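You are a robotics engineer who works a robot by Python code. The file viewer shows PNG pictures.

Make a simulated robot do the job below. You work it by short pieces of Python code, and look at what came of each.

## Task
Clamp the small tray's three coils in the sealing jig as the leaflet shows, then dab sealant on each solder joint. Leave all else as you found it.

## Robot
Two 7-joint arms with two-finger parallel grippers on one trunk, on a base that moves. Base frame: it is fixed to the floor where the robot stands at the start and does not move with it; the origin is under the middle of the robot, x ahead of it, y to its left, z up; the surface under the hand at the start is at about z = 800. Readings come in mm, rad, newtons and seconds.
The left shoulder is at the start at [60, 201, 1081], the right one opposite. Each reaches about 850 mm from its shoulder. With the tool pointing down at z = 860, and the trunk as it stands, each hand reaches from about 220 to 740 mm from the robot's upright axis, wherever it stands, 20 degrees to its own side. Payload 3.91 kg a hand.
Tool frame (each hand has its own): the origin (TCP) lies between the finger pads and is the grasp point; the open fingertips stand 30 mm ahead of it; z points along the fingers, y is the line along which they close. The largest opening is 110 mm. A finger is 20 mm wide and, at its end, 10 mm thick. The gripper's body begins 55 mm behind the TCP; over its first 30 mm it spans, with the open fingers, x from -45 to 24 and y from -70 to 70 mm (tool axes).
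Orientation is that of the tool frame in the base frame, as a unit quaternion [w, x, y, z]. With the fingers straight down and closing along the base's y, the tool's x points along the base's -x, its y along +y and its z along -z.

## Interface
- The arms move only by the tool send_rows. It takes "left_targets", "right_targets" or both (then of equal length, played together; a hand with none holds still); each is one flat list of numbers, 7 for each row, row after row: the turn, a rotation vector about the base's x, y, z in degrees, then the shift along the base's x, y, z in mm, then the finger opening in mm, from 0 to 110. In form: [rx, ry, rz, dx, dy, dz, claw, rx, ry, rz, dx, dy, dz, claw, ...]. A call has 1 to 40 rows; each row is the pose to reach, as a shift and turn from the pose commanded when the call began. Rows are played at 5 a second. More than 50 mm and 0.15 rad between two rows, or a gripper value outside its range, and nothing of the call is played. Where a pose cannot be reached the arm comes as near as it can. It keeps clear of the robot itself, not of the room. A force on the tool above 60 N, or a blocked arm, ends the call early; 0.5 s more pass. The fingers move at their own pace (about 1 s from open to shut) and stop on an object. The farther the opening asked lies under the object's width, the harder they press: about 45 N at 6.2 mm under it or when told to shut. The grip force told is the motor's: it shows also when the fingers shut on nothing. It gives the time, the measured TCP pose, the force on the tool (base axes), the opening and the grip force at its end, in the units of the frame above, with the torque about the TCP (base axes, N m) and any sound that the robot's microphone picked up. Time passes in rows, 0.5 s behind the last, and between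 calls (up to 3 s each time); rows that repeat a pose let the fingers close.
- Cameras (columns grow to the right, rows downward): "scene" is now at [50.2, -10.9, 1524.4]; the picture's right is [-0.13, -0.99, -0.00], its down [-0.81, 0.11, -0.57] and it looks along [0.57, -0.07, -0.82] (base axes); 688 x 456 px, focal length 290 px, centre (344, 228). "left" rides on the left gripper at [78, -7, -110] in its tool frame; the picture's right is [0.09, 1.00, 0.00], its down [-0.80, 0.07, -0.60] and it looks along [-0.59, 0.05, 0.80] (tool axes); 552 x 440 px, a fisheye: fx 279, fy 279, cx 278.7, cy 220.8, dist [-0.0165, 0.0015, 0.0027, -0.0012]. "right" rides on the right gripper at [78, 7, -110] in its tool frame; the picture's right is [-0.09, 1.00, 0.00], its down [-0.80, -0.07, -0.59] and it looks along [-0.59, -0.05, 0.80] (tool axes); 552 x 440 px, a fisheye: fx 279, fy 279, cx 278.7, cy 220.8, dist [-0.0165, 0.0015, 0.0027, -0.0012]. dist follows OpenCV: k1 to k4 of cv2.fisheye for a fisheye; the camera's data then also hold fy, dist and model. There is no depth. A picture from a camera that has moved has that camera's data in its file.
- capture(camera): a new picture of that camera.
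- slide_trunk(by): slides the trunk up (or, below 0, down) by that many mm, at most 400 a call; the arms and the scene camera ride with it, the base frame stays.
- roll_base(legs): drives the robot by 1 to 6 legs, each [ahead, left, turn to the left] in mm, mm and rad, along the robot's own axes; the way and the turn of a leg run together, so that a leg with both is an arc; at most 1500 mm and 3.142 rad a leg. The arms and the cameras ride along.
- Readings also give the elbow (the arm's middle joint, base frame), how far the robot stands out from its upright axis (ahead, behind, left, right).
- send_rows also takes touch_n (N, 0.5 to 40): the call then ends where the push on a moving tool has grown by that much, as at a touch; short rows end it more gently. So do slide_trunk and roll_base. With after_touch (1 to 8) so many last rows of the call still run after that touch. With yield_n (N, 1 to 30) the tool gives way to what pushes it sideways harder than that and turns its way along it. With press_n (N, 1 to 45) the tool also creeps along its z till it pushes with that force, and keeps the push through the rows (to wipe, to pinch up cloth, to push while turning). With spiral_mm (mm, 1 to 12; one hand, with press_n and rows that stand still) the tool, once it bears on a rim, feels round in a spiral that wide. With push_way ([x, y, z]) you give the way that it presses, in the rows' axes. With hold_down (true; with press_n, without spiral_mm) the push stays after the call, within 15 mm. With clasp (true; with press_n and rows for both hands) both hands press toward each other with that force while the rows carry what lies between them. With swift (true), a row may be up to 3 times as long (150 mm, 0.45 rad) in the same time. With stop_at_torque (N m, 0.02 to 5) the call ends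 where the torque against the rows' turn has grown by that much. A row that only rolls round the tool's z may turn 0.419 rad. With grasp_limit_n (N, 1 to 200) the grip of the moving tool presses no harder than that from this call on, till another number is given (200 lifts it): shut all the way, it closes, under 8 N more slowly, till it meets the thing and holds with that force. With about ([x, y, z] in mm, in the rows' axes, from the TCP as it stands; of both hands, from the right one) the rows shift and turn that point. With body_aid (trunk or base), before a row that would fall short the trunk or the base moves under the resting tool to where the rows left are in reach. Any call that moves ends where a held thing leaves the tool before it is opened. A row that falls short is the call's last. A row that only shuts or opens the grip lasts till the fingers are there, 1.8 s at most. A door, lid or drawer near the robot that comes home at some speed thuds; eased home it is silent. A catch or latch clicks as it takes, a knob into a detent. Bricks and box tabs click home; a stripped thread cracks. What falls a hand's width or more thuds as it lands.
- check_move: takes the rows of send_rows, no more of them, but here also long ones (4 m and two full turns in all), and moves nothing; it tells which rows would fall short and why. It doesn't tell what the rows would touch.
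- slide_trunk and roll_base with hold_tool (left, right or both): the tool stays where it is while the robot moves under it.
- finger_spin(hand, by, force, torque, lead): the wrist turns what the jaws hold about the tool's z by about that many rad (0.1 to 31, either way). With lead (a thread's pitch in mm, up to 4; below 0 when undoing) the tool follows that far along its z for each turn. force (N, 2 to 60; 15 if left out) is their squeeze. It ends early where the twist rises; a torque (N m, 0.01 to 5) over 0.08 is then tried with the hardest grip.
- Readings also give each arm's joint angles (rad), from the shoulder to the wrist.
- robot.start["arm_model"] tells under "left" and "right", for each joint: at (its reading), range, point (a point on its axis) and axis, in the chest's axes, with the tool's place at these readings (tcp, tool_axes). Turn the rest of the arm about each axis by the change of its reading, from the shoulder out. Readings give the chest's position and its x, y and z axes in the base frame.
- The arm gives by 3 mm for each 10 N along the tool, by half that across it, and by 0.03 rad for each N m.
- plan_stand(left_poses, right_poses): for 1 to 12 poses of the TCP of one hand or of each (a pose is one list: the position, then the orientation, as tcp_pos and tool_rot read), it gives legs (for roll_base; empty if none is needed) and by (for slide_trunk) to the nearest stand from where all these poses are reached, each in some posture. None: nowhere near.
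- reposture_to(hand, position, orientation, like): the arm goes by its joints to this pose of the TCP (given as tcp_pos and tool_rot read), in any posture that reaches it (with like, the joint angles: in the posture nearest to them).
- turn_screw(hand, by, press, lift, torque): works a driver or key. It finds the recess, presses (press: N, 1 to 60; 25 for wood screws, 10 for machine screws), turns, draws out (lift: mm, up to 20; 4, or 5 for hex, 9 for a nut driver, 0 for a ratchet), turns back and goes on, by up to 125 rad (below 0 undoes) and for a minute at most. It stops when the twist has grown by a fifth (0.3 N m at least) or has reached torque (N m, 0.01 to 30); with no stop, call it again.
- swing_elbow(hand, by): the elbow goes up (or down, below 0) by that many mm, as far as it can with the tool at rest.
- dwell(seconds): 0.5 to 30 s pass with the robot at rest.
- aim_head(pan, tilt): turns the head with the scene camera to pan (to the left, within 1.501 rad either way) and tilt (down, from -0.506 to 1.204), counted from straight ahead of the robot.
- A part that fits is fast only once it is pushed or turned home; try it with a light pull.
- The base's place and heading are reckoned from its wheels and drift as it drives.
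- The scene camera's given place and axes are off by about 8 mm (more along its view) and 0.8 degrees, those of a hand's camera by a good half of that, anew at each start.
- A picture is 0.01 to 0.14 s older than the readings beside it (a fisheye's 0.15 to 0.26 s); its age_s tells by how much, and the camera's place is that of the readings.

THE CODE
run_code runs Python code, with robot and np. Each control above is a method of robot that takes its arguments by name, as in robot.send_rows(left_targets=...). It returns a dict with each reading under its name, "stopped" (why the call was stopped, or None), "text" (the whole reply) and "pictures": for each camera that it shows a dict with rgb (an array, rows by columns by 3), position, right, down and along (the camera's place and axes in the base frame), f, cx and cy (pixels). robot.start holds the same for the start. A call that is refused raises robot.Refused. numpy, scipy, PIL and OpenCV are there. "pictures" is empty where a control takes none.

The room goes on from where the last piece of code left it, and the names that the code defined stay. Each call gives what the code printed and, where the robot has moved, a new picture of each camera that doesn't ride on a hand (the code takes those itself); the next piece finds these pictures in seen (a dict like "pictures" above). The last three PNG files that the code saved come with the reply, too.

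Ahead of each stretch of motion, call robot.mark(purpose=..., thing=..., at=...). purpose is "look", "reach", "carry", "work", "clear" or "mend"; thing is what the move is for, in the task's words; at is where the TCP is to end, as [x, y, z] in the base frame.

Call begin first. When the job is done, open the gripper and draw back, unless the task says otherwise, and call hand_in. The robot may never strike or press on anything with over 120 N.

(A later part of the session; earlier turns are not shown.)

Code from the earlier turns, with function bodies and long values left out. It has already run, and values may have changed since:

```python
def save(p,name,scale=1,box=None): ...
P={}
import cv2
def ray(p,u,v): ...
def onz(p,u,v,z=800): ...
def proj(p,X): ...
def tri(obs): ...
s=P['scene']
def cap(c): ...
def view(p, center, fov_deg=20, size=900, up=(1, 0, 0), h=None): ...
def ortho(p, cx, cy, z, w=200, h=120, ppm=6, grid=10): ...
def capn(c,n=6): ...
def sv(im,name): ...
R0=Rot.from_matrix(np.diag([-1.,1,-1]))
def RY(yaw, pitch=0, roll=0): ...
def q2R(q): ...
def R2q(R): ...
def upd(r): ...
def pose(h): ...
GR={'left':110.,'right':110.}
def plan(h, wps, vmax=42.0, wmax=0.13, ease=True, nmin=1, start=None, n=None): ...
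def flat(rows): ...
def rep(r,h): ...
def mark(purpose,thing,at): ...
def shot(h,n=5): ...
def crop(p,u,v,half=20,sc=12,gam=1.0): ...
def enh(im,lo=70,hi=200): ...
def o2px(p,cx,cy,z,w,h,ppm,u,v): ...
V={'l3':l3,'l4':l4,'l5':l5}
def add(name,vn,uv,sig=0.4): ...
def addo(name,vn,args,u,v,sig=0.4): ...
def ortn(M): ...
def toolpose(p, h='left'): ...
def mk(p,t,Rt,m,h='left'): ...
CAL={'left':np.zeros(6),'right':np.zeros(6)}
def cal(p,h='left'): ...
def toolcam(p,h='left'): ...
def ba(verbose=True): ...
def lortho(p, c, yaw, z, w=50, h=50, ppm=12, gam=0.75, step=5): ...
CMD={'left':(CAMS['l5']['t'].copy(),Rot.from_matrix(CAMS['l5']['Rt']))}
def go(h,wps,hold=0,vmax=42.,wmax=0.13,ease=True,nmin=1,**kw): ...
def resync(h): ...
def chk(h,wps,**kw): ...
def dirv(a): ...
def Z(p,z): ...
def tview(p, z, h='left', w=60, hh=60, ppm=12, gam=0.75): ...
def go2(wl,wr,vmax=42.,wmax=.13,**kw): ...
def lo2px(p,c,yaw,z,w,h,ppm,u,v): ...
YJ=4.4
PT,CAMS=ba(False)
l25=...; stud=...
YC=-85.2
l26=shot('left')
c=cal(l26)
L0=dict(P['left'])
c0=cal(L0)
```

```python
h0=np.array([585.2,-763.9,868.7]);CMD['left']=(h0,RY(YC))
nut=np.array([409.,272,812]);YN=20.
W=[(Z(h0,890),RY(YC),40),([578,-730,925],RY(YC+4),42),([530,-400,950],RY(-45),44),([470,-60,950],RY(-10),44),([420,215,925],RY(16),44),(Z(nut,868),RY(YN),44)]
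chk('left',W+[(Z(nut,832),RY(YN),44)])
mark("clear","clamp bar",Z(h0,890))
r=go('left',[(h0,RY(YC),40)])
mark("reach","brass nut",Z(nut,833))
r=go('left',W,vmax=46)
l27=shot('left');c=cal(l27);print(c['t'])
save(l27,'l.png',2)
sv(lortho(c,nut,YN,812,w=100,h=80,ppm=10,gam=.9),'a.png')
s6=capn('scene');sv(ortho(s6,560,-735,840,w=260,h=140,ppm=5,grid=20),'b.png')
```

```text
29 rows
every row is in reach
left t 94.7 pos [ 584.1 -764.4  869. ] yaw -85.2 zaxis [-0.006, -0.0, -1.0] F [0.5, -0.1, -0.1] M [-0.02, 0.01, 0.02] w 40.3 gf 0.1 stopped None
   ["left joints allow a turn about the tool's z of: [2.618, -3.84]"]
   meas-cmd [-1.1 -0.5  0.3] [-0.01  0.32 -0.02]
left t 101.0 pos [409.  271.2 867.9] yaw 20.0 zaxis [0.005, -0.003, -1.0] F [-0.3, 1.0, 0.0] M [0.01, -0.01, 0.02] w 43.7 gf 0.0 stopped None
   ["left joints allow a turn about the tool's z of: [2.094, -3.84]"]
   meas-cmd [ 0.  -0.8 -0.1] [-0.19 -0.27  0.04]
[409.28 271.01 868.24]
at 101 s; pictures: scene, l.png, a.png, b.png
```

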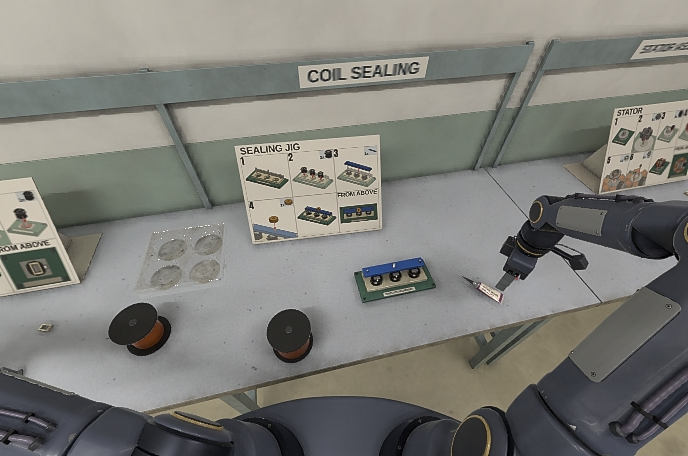

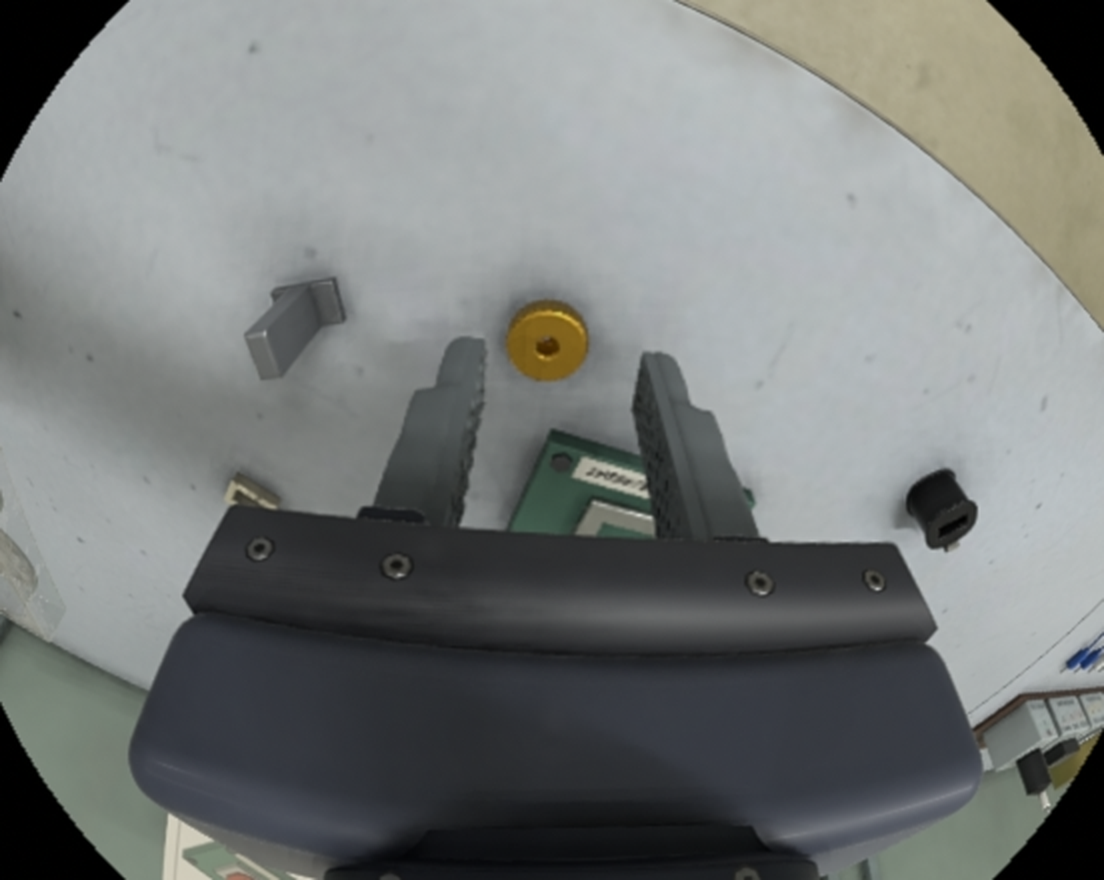

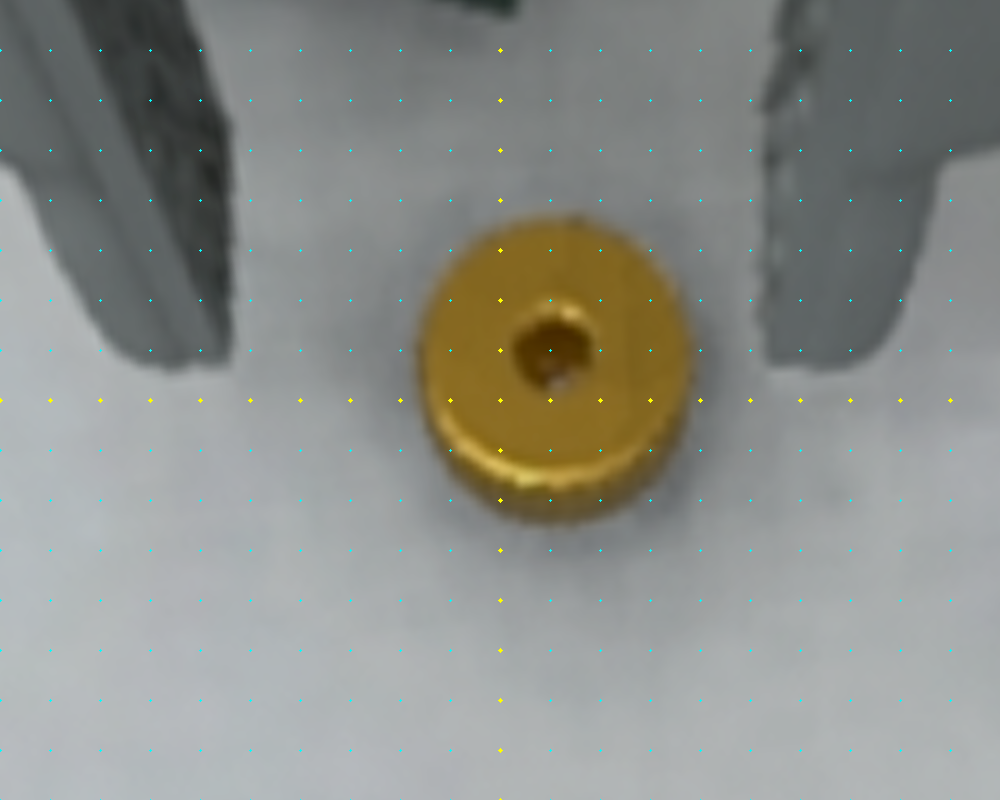

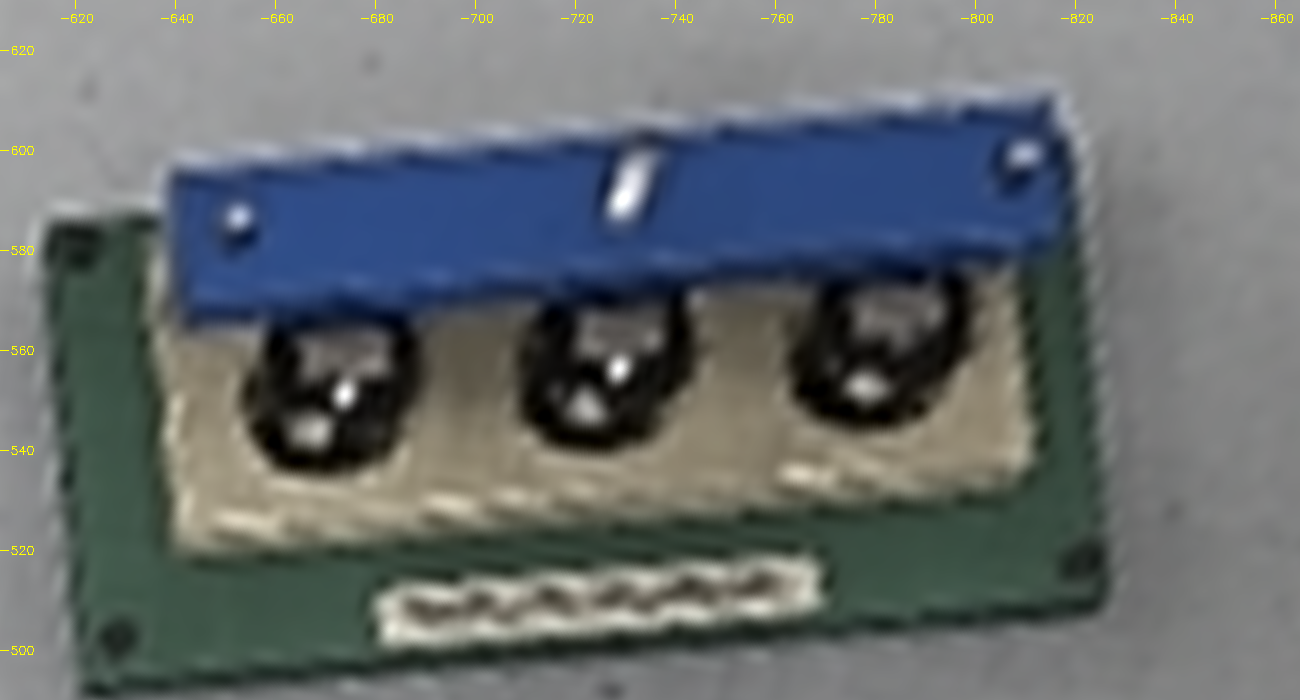

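```python
g=np.array([415.8,269.6,833.])
r=go('left',[(Z(g,850),RY(YN),44),(g,RY(YN),44)],vmax=9)
l28=shot('left');c=cal(l28);print(c['t'])
sv(tview(l28,c['t'][2]-811.5,gam=.9),'a.png')
```

```text
left t 102.5 pos [413.9 268.6 833.4] yaw 20.0 zaxis [0.005, -0.003, -1.0] F [-0.1, 1.0, 0.1] M [0.0, 0.01, -0.03] w 43.7 gf 0.1 stopped None
   ["left joints allow a turn about the tool's z of: [2.094, -3.84]"]
   meas-cmd [-1.9 -1.   0.4] [-0.19 -0.27  0.04]
[414.55 268.72 833.2 ]
at 103 s; pictures: scene, a.png
```

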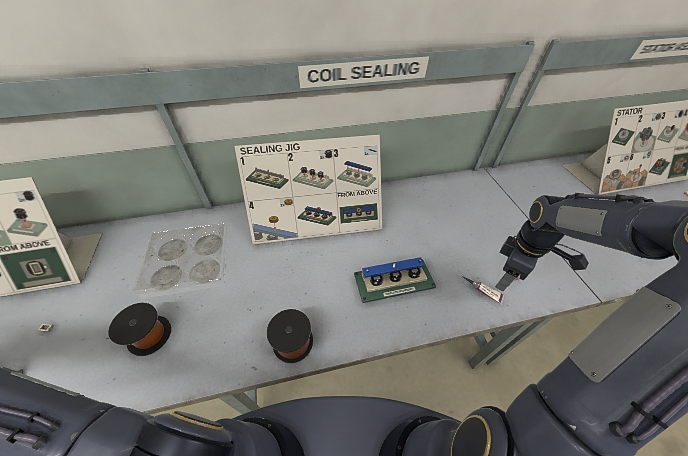

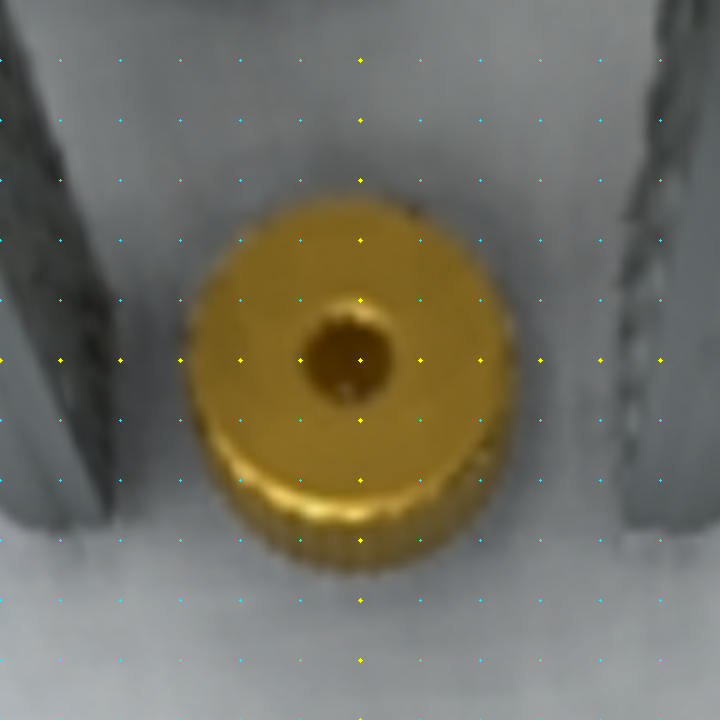

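```python
g=g+dirv(YN)*0.5+dirv(YN+90)*0.5
r=go('left',[(g,RY(YN),10)],grasp_limit_n=22)
l29=shot('left');c=cal(l29);print(c['t']);a=tview(l29,21.7,gam=.9);sv(a,'a.png')
if 25<r['left_gripper_width']<29:
    h=Z(stud,899)
    mark("carry","brass nut onto the stud",Z(stud,892))
    r=go('left',[(Z(g,862),RY(YN),10),([422,225,925],RY(YN),10),([470,-60,955],RY(YN),10),([530,-400,955],RY(YN),10),([578,-700,930],RY(YN),10),(h+[0.6,0.8,0],RY(YN),10)],vmax=46)
    l30=shot('left');c=cal(l30);print(c['t'],h)
    save(l30,'l.png',2)
    sv(np.hstack([a,tview(l30,21.7,gam=.9)]),'a.png')
    sv(lortho(c,[521,-755],YJ,810.5,w=200,h=40,ppm=8,gam=.8,step=0),'b.png')
```

```text
left t 104.2 pos [414.4 269.1 833.7] yaw 19.9 zaxis [0.002, 0.0, -1.0] F [0.1, -0.1, -1.2] M [0.0, -0.02, -0.01] w 26.1 gf 21.5 stopped None
   ["left joints allow a turn about the tool's z of: [2.094, -3.84]"]
   meas-cmd [-1.7  -1.14  0.7 ] [ 0.02 -0.11 -0.08]
[415.38 269.86 834.28]
left t 110.6 pos [ 582.4 -736.4  898. ] yaw 19.9 zaxis [0.002, -0.002, -1.0] F [0.5, -0.3, -0.1] M [-0.01, 0.02, -0.01] w 25.9 gf 21.6 stopped None
   ["left joints allow a turn about the tool's z of: [4.538, -2.094]"]
   meas-cmd [ 0.06 -1.01 -1.  ] [-0.09 -0.13 -0.08]
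[ 582.89 -736.31  898.59] [ 581.74 -736.19  899.  ]
at 111 s; pictures: scene, l.png, a.png, b.png
```

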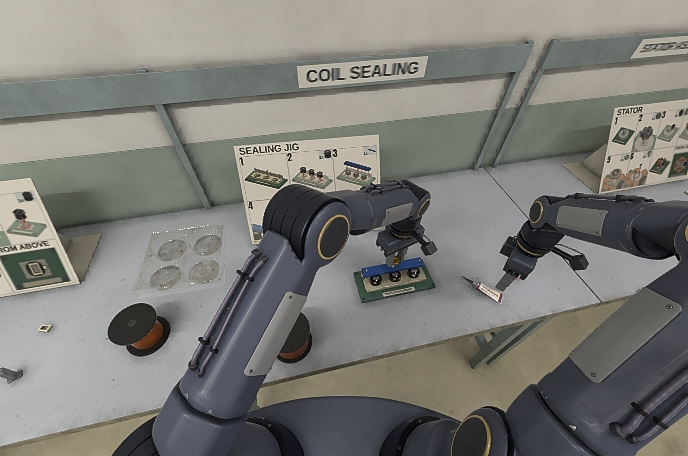

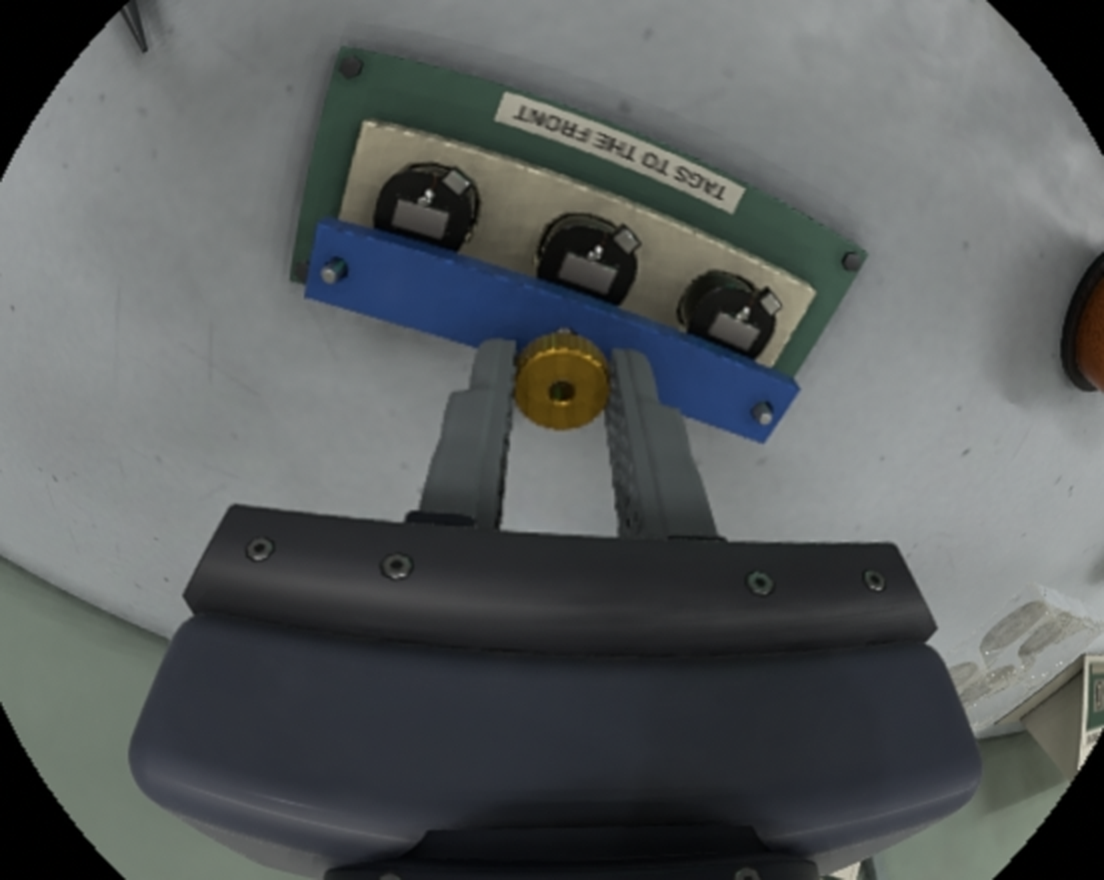

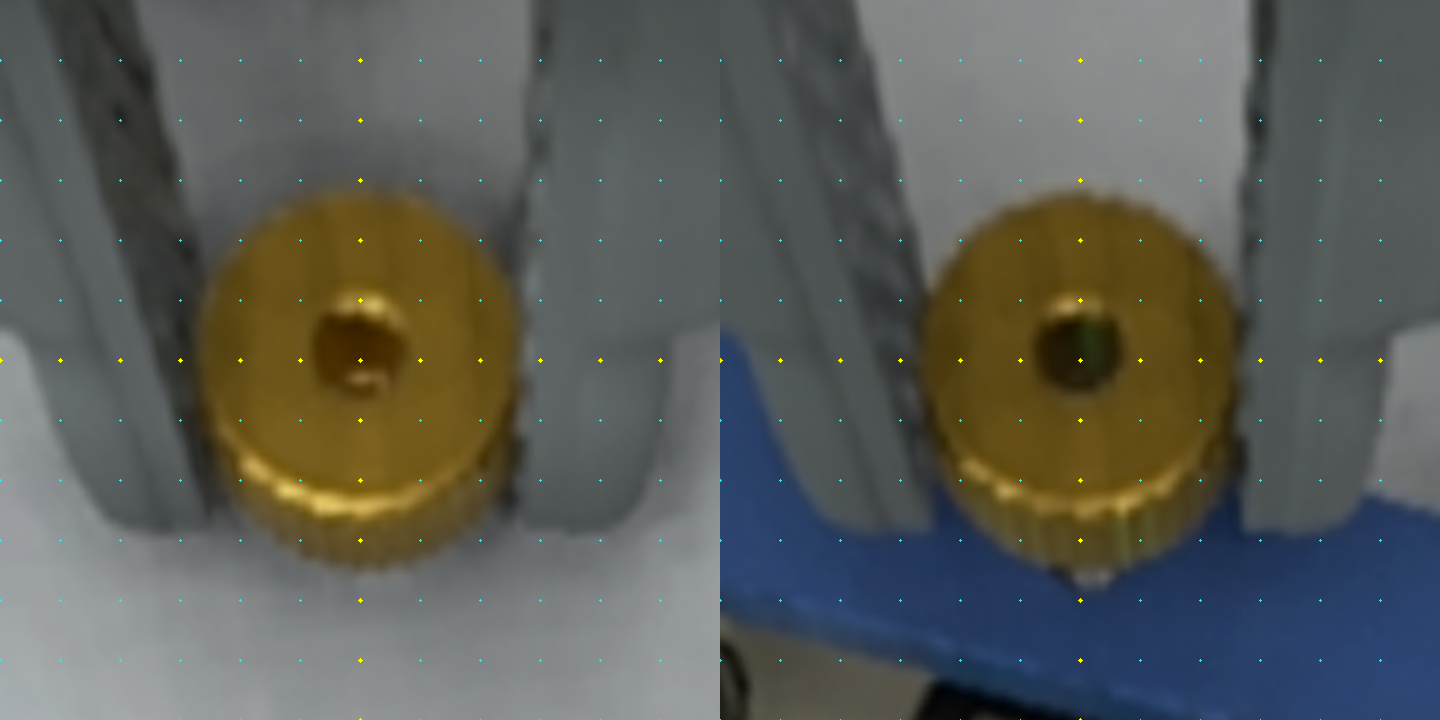

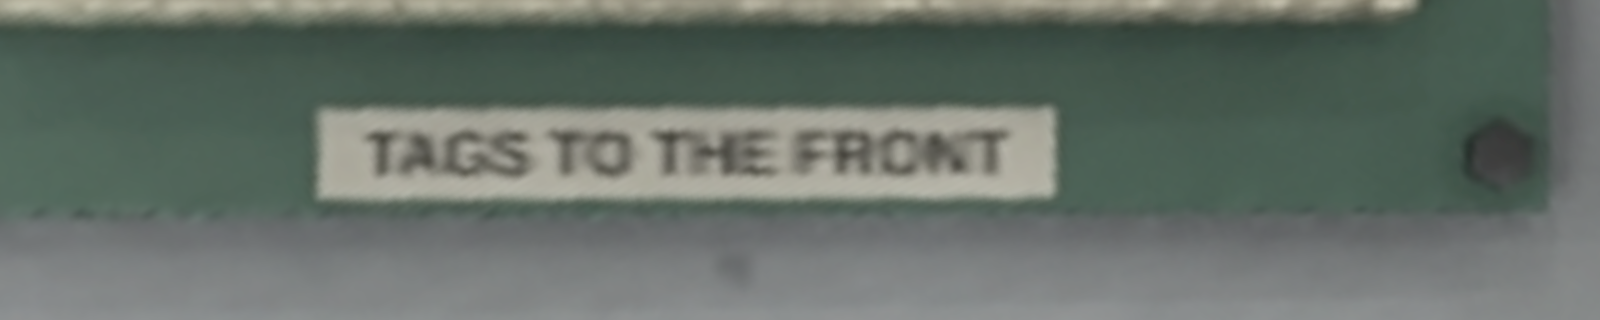

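```python
r=go('left',[([581.0,-736.2,896.5],RY(YN),10),([581.0,-736.2,894.3],RY(YN),10)],vmax=2,ease=False)
l31=shot('left');c=cal(l31);print(c['t'])
def labelpose(p,h='left',show=None):
    # refine the hand's pose by matching the jig's face against a reference picture
    ref=CAMS['l9'];t0,R0_=toolpose(p,h)
    pts=[]
    f=dirv(YJ);rt=dirv(YJ-90);o=np.array([521,-755,810.6])
    for a_ in np.arange(-64,36,0.5):
        for b_ in np.arange(-5.6,9,0.5): pts.append(o+a_*rt+b_*f)
    pts=np.array(pts)
    def samp(q,X,g):
        m=proj(q,X).astype(np.float32);return cv2.remap(g,m[None,:,0],m[None,:,1],cv2.INTER_CUBIC)[0]
    gr=cv2.GaussianBlur(ref['rgb'].astype(np.float32)[...,0],(0,0),.8);gp=cv2.GaussianBlur(p['rgb'].astype(np.float32)[...,0],(0,0),.8)
    A_=samp(ref,pts,gr);A_=(A_-A_.mean())/A_.std();q=cal(p,h)
    best=None
    for dx in np.arange(-2.4,2.41,.2):
        for dy in np.arange(-2.4,2.41,.2):
            B=samp(q,pts+[dx,dy,0],gp);s_=(A_*(B-B.mean())).mean()/B.std()
            if best is None or s_>best[0]: best=(s_,dx,dy)
    return q['t']-[best[1],best[2],0],best
print(labelpose(l30),labelpose(l31))
# pins' tops give the stud's place as the camera sees it
sv(np.hstack([lortho(c,stud+78*dirv(YJ+90),YJ,851.3,w=24,h=24,ppm=24,step=2),lortho(c,stud-78*dirv(YJ+90),YJ,851.3,w=24,h=24,ppm=24,step=2)]),'a.png')
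```

```text
left t 111.4 pos [ 582.2 -736.4  893.1] yaw 19.9 zaxis [0.002, -0.002, -1.0] F [-0.7, 0.8, 0.2] M [0.03, 0.01, -0.04] w 25.9 gf 22.1 stopped None
   ["left joints allow a turn about the tool's z of: [4.538, -2.094]"]
   meas-cmd [ 1.2 -0.2 -1.2] [-0.09 -0.13 -0.08]
[ 581.82 -736.63  893.42]
(array([ 582.69, -736.31,  898.59]), (np.float32(0.9914734), np.float64(0.2000000000000024), np.float64(2.220446049250313e-15))) (array([ 580.82, -735.23,  893.42]), (np.float32(0.98889697), np.float64(1.000000000000003), np.float64(-1.399999999999999)))
at 111 s; pictures: scene, a.png
```

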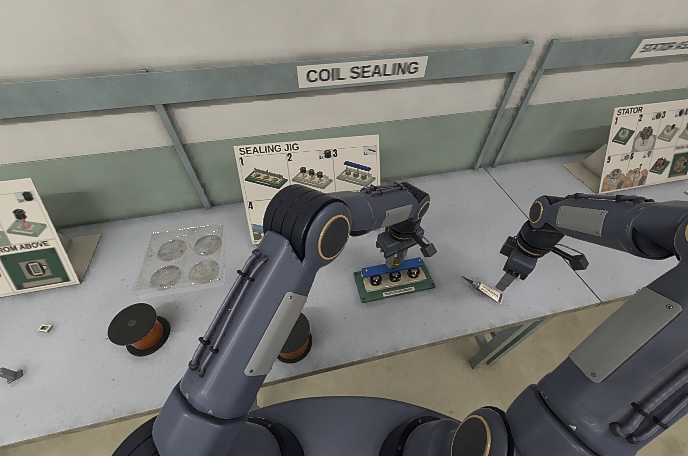

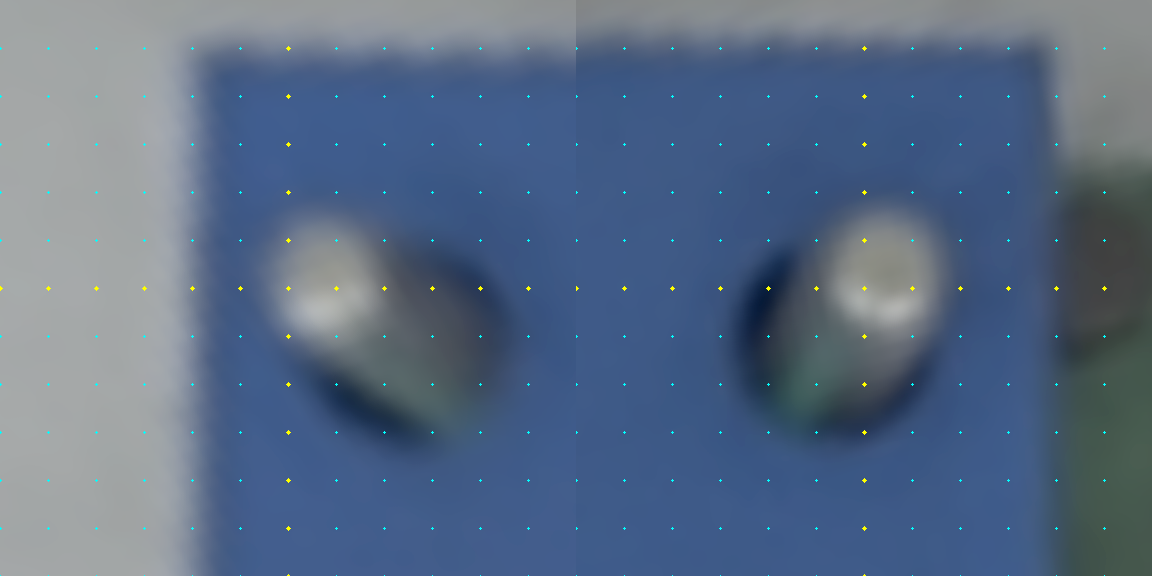

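```python
r=go('left',[([580.5,-737.2,894.2],RY(YN),10),([580.5,-737.2,885],RY(YN),10)],vmax=.6,ease=False,touch_n=4)
l32=shot('left');c=cal(l32);print(c['t'],labelpose(l32))
def pins(c): return np.hstack([lortho(c,stud+78*dirv(YJ+90),YJ,851.3,w=24,h=24,ppm=24,step=2),lortho(c,stud-78*dirv(YJ+90),YJ,851.3,w=24,h=24,ppm=24,step=2)])
sv(pins(c),'a.png');sv(tview(l32,22.3,gam=.9),'b.png')
```

```text
left t 114.6 pos [ 580.7 -737.   892.2] yaw 19.9 zaxis [0.002, -0.002, -1.0] F [-0.4, 0.6, 0.4] M [-0.01, 0.01, 0.02] w 25.9 gf 21.2 stopped stopped in row 13 (left hand): the force on the tool changed by as much as was asked; the commanded pose now lies on the row's line, as far along as the tool got
   ["left joints allow a turn about the tool's z of: [4.538, -2.094]", "stopped in row 13 (left hand): the force on the tool changed by as much as was asked; the commanded pose now lies on the row's line, as far along as the tool got"]
[ 580.8  -737.3   892.42] (array([ 580.2 , -736.7 ,  892.42]), (np.float32(0.99250466), np.float64(0.6000000000000028), np.float64(-0.5999999999999983)))
at 115 s; pictures: scene, a.png, b.png
```

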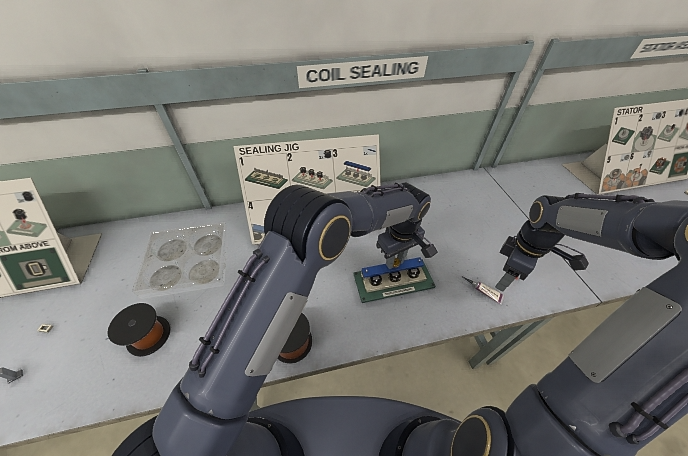

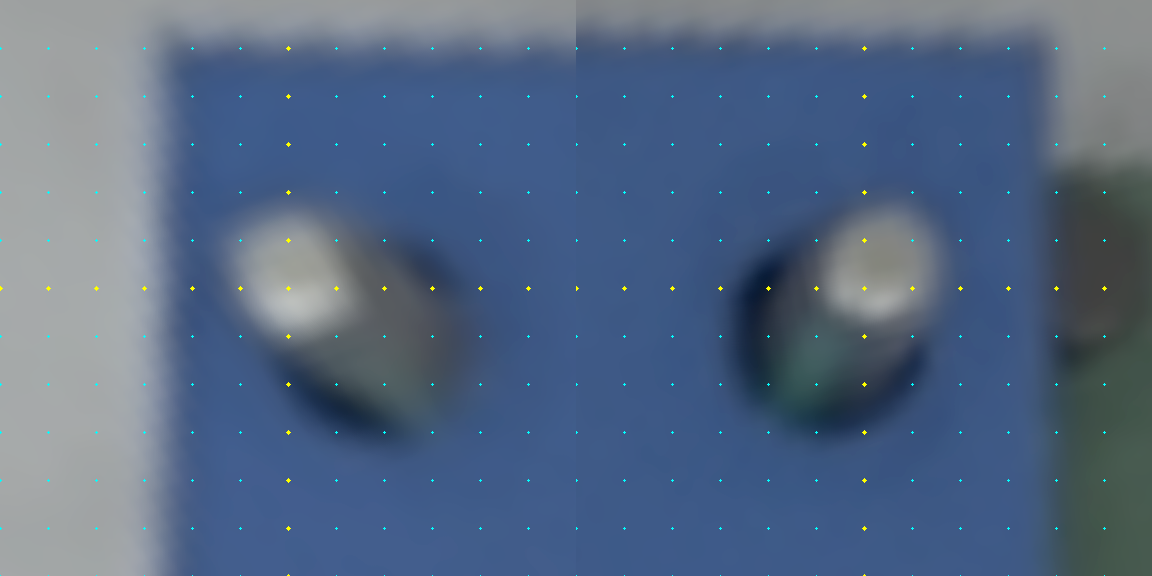

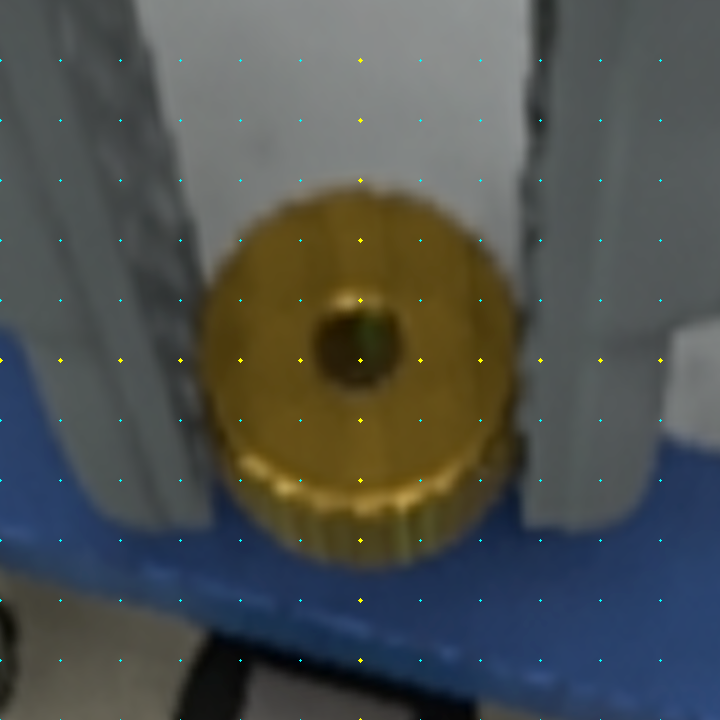

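```python
mark("work","brass nut on the stud",[581.7,-736.2,891])
ab=list(map(float,dirv(YN)*1.7))
def turnrows(total,step,grip):
    n=int(np.ceil(abs(total)/step));return [[0,0,total*(i+1)/n,0,0,0,grip] for i in range(n)]
try:
    r=robot.send_rows(left_targets=flat(turnrows(-240,16,10)),about=ab,press_n=5,stop_at_torque=0.3)
except robot.Refused as e:
    print(e)
    r=robot.send_rows(left_targets=flat(turnrows(-240,8.3,10)),about=ab,press_n=5,stop_at_torque=0.3)
upd(r);rep(r,'left');resync('left')
l33=shot('left');c=cal(l33);print(c['t'])
save(l33,'l.png',2);sv(tview(l33,22.3,gam=.9),'b.png')
```

```text
left t 118.2 pos [ 582.6 -736.5  881.9] yaw 139.5 zaxis [-0.005, 0.01, -1.0] F [-2.7, 3.5, 3.9] M [0.01, 0.11, 0.0] w 26.0 gf 21.1 stopped None
   ["left joints allow a turn about the tool's z of: [0.349, -6.283]"]
[ 582.66 -736.71  883.34]
at 118 s; pictures: scene, l.png, b.png
```

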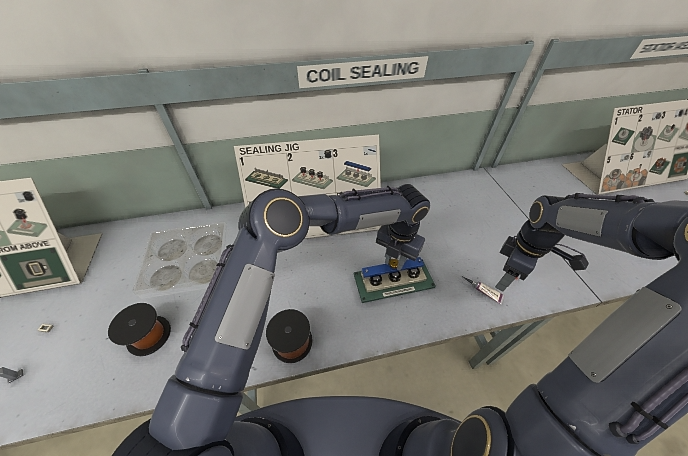

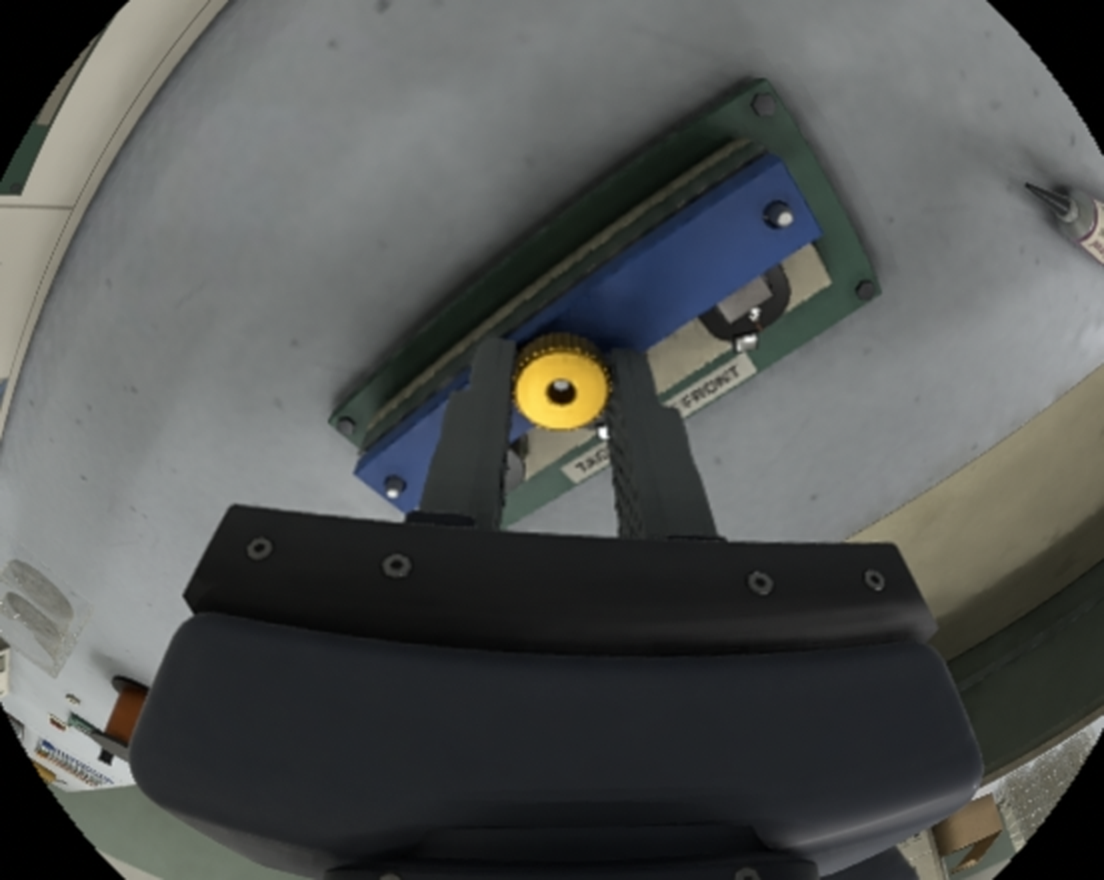

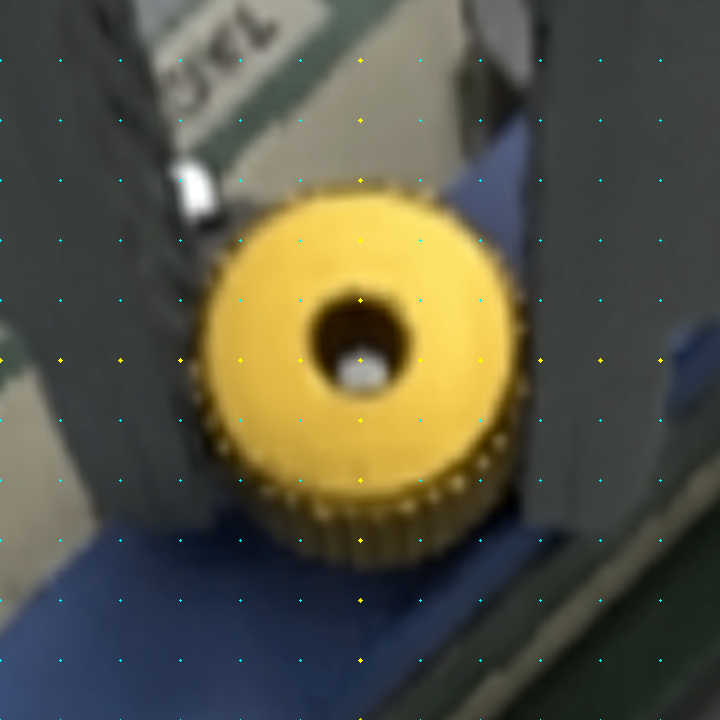

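```python
rows=[[0,0,0,0,0,0,35]]
n=12
for i in range(n):
    k=min(1,(i+1)/3)
    rows.append([0,0,200*(i+1)/n,-1.7*k,1.5*k,0.8*k,35])
try:
    r=robot.send_rows(left_targets=flat(rows))
except robot.Refused as e:
    print(e)
    rows=[[0,0,0,0,0,0,35],[0,0,8,-1.7,1.5,.8,35]]+[[0,0,8+192*(i+1)/10,-1.7,1.5,.8,35] for i in range(10)]
    r=robot.send_rows(left_targets=flat(rows))
upd(r);GR['left']=35;rep(r,'left');resync('left')
l34=shot('left');c=cal(l34);print(c['t'],labelpose(l34))
save(l34,'l.png',2);sv(tview(l34,22.3,gam=.9),'b.png')
```

```text
left t 122.1 pos [ 582.1 -737.5  882.9] yaw -19.8 zaxis [0.001, -0.004, -1.0] F [0.3, -0.1, -0.3] M [-0.01, -0.02, -0.01] w 35.0 gf 0.1 stopped None
   ["left joints allow a turn about the tool's z of: [3.84, -2.793]"]
[ 582.26 -736.67  883.25] (array([ 581.26, -734.67,  883.25]), (np.float32(0.8971493), np.float64(1.000000000000003), np.float64(-1.9999999999999996)))
at 122 s; pictures: scene, l.png, b.png
```

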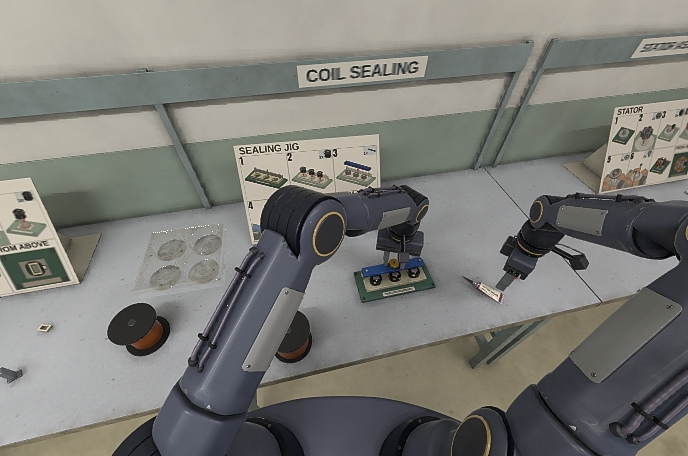

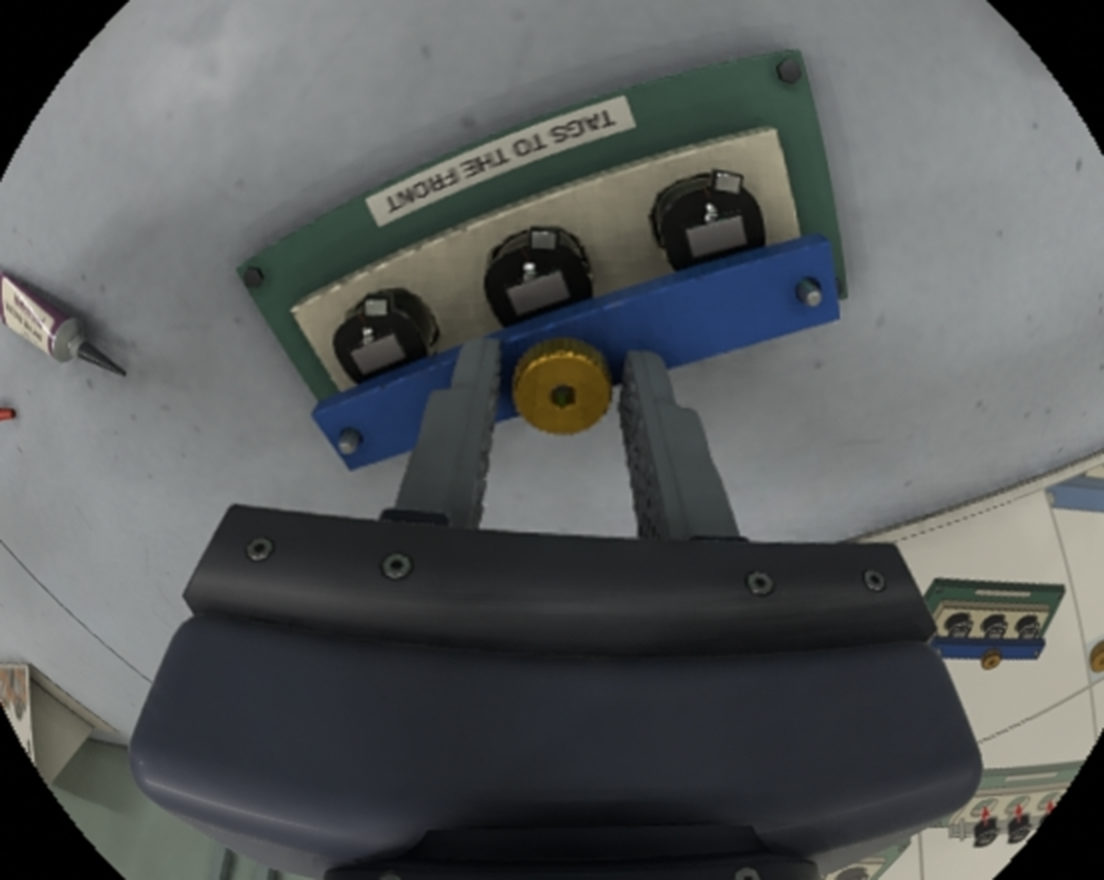

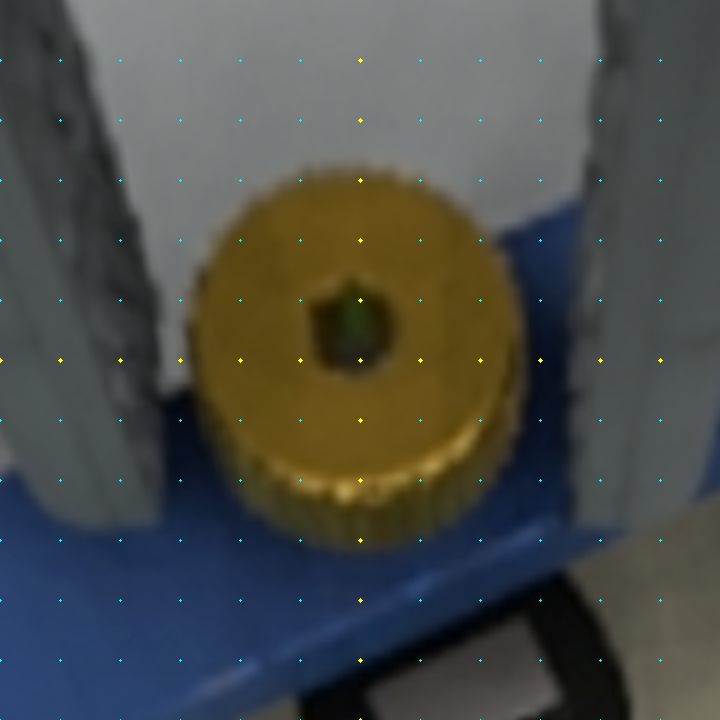

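```python
def nutmask(p):
    hsv=cv2.cvtColor(p['rgb'],cv2.COLOR_RGB2HSV)
    a=p['rgb'].astype(float);return (a[...,0]-a[...,2])/(a.sum(-1)+20)
def nutfit(p,h='left'):
    # width and far edge of the nut in the tool's plane z=22.3
    im=tview(p,22.3,h,w=44,hh=44,ppm=12,gam=1).astype(float)
    tc=mk(p,np.zeros(3),R0.as_matrix(),CAL[h],h);im=lortho(tc,[0,0],0,-22.3,44,44,12,1,0).astype(float)
    y=(im[...,0]-im[...,2]);y=cv2.GaussianBlur(y,(0,0),2)
    th=0.5*np.median(y[y>25]);m=(y>th).astype(np.uint8)
    cs,_=cv2.findContours(m,cv2.RETR_EXTERNAL,cv2.CHAIN_APPROX_NONE);cc=max(cs,key=cv2.contourArea)[:,0,:].astype(float)
    X=(cc[:,0]-264)/12;Y=(264-cc[:,1])/12
    k=Y>Y.max()-14
    A_=np.c_[2*X[k],2*Y[k],np.ones(k.sum())];s_=np.linalg.lstsq(A_,X[k]**2+Y[k]**2,rcond=None)[0]
    return np.array([s_[0],s_[1],2*np.sqrt(s_[2]+s_[0]**2+s_[1]**2),Y.min()])
for n,p in [('l28',l28),('l30',l30),('l31',l31),('l32',l32),('l33',l33),('l34',l34)]: print(n,cal(p)['t'],nutfit(p))
def blob(p,u,v): return (u/2-.25,v/2-.25)
sv(np.vstack([np.hstack([crop(p,u/2,v/2,16,10,.8) for p,u,v in [(l33,784,217),(l33,394,489),(l33,865,289),(l33,763,103),(l33,345,426)]]),np.hstack([crop(p,u/2,v/2,16,10,.8) for p,u,v in [(l34,346,443),(l34,812,294),(l34,253,276),(l34,790,70),(l34,122,373)]])]),'a.png')
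s7=capn('scene');sv(np.hstack([view(q,[581,-736,850],7,700,up=(0,0,1))['rgb'] for q in (s6,s7)]),'b.png')
```

```text
l28 [414.55 268.72 833.2 ] [ -0.94   0.31  26.84 -16.67]
l30 [ 582.89 -736.31  898.59] [ -0.14   1.18  26.09 -16.58]
l31 [ 581.82 -736.63  893.42] [ -0.12   1.19  26.07 -16.  ]
l32 [ 580.8  -737.3   892.42] [ -0.13   1.21  26.08 -16.08]
l33 [ 582.66 -736.71  883.34] [ -0.01   1.46  26.24 -12.33]
l34 [ 582.26 -736.67  883.25] [ -0.52   2.31  26.95 -13.67]
at 122 s; pictures: a.png, b.png
```

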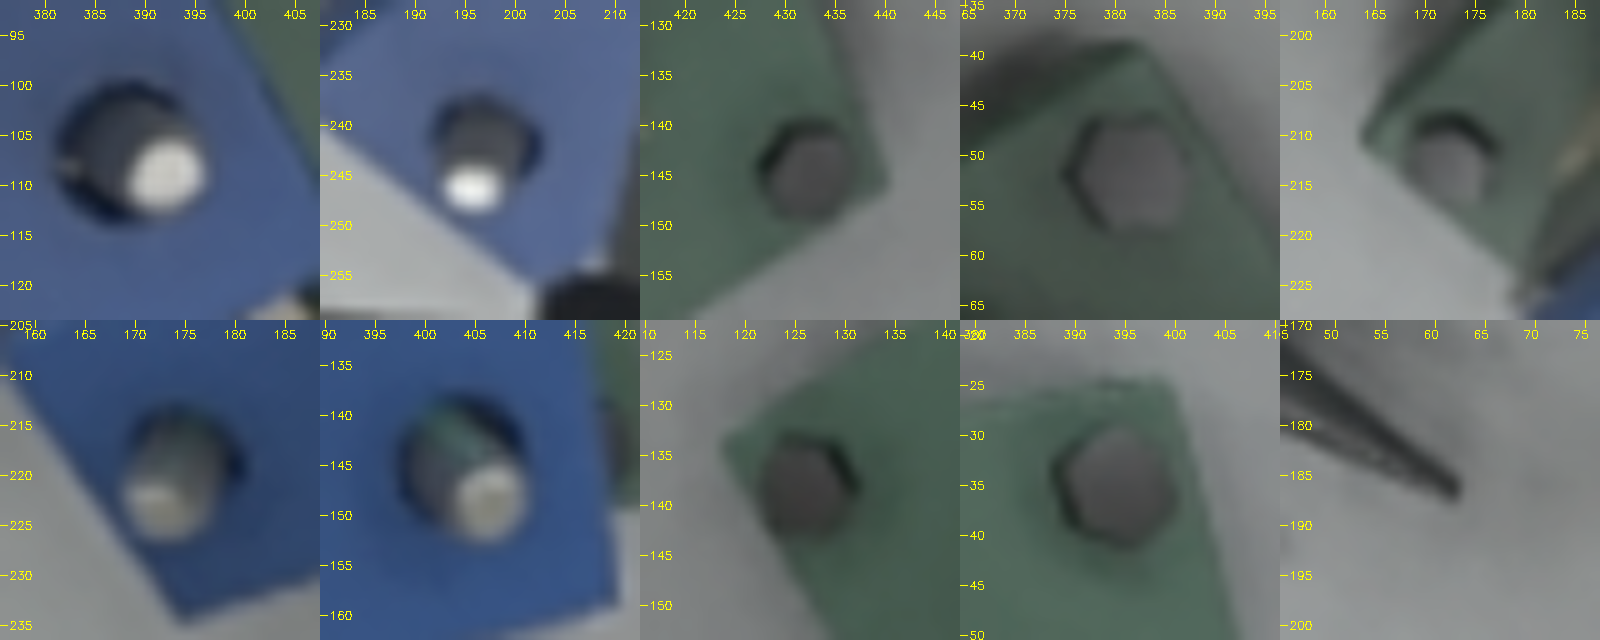

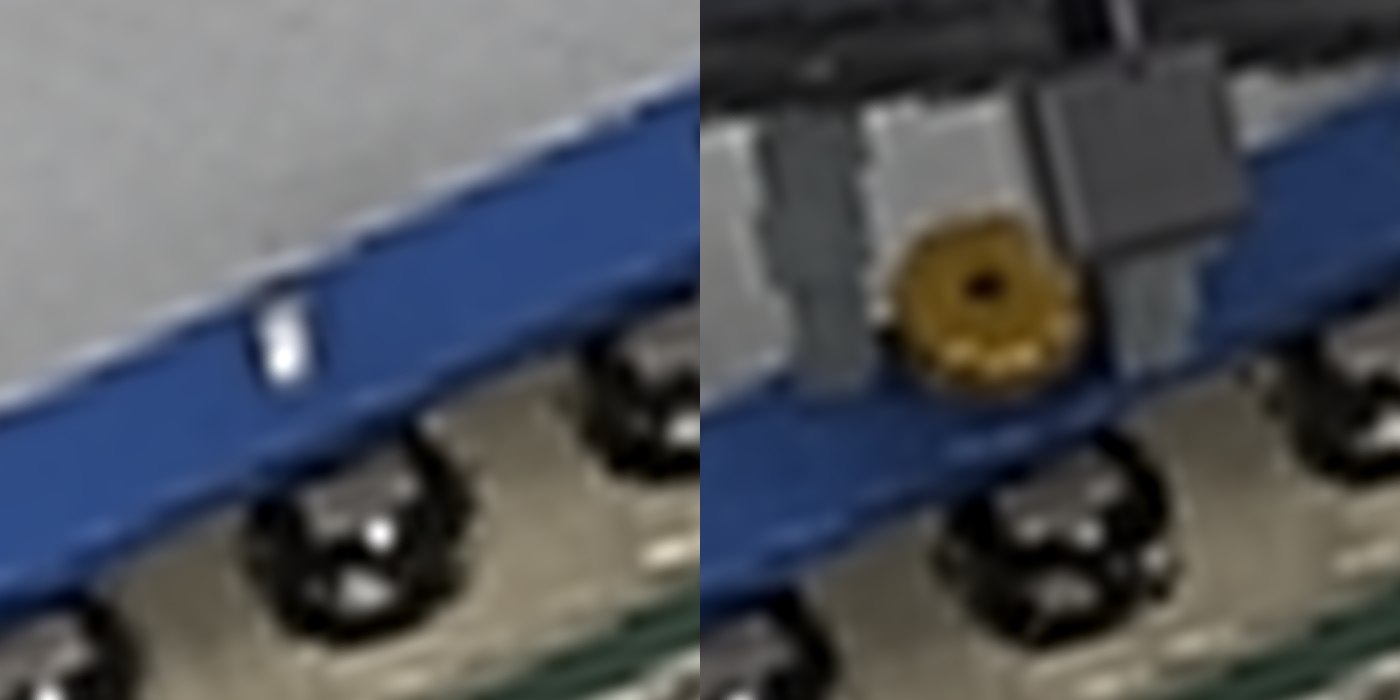

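```python
V.update(l33=l33,l34=l34,l31=l31,l30=l30)
add('pin3','l33',(392.1,109.0));add('pin1','l33',(195.9,246.3));add('boltFR','l33',(432.1,144.9));add('boltBR','l33',(382.0,52.1));add('boltBL','l33',(172.8,213.1))
add('pin3','l34',(172.9,223.6));add('pin1','l34',(406.5,149.1));add('boltFR','l34',(125.8,138.6));add('boltFL','l34',(394.6,34.9));add('noz','l34',(62.9,186.7),.6)
c31=cal(l31)
add('pin1','l31',lo2px(c31,stud+78*dirv(YJ+90),YJ,851.3,24,24,24,320,266));add('pin3','l31',lo2px(c31,stud-78*dirv(YJ+90),YJ,851.3,24,24,24,309,258))
c30=cal(l30)
for n,uv in [('lb1',(318,108)),('lb2',(1056,107)),('lb3',(1056,198)),('lb4',(318,200)),('boltFR',(1500,153))]: add(n,'l30',lo2px(c30,[521,-755],YJ,810.5,200,40,8,*uv))
sv(np.vstack([np.hstack([crop(p,*proj(cal(p),PT[n])[0],16,10,.8) for p,n in [(l31,'boltFR'),(l31,'boltFL'),(l30,'boltFL'),(l30,'pin1'),(l33,'noz')]]),np.hstack([crop(p,*proj(cal(p),PT[n])[0],16,10,.8) for p,n in [(l34,'lb1'),(l34,'lb2'),(l34,'lb3'),(l34,'lb4'),(l30,'noz')]])]),'a.png')
PT,CAMS=ba(False)
print(CAL['left'][:3],np.degrees(CAL['left'][3:]))
for n in ('stud','pin1','pin3','p1','p2','boltFR','boltFL','noz'): print(n,PT[n])
for v in ('l30','l31','l33','l34'): print(v,CAMS[v]['t'],toolpose(V[v])[0])
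print(nutfit(l34),nutfit(l32),nutfit(l28))
```

```text
[ 2.89 -2.08 -1.39] [-0.36 -0.38 -0.15]
stud [ 581.88 -736.25  858.75]
pin1 [ 576.57 -658.15  850.71]
pin3 [ 588.61 -814.19  851.93]
p1 [ 556.4  -682.41  820.51]
p2 [ 560.7  -738.11  820.33]
boltFR [ 528.36 -841.69  811.55]
boltFL [ 512.   -640.59  812.09]
noz [ 538.65 -929.7   818.14]
l30 [ 582.88 -736.39  898.37] [ 582.89 -736.31  898.59]
l31 [ 581.52 -736.16  893.68] [ 581.82 -736.63  893.42]
l33 [ 582.67 -736.78  883.27] [ 582.66 -736.71  883.34]
l34 [ 581.72 -736.64  882.83] [ 582.26 -736.67  883.25]
[ -0.52   2.3   26.96 -13.67] [ -0.13   1.2   26.08 -16.08] [ -0.94   0.28  26.86 -16.67]
at 122 s; pictures: a.png
```

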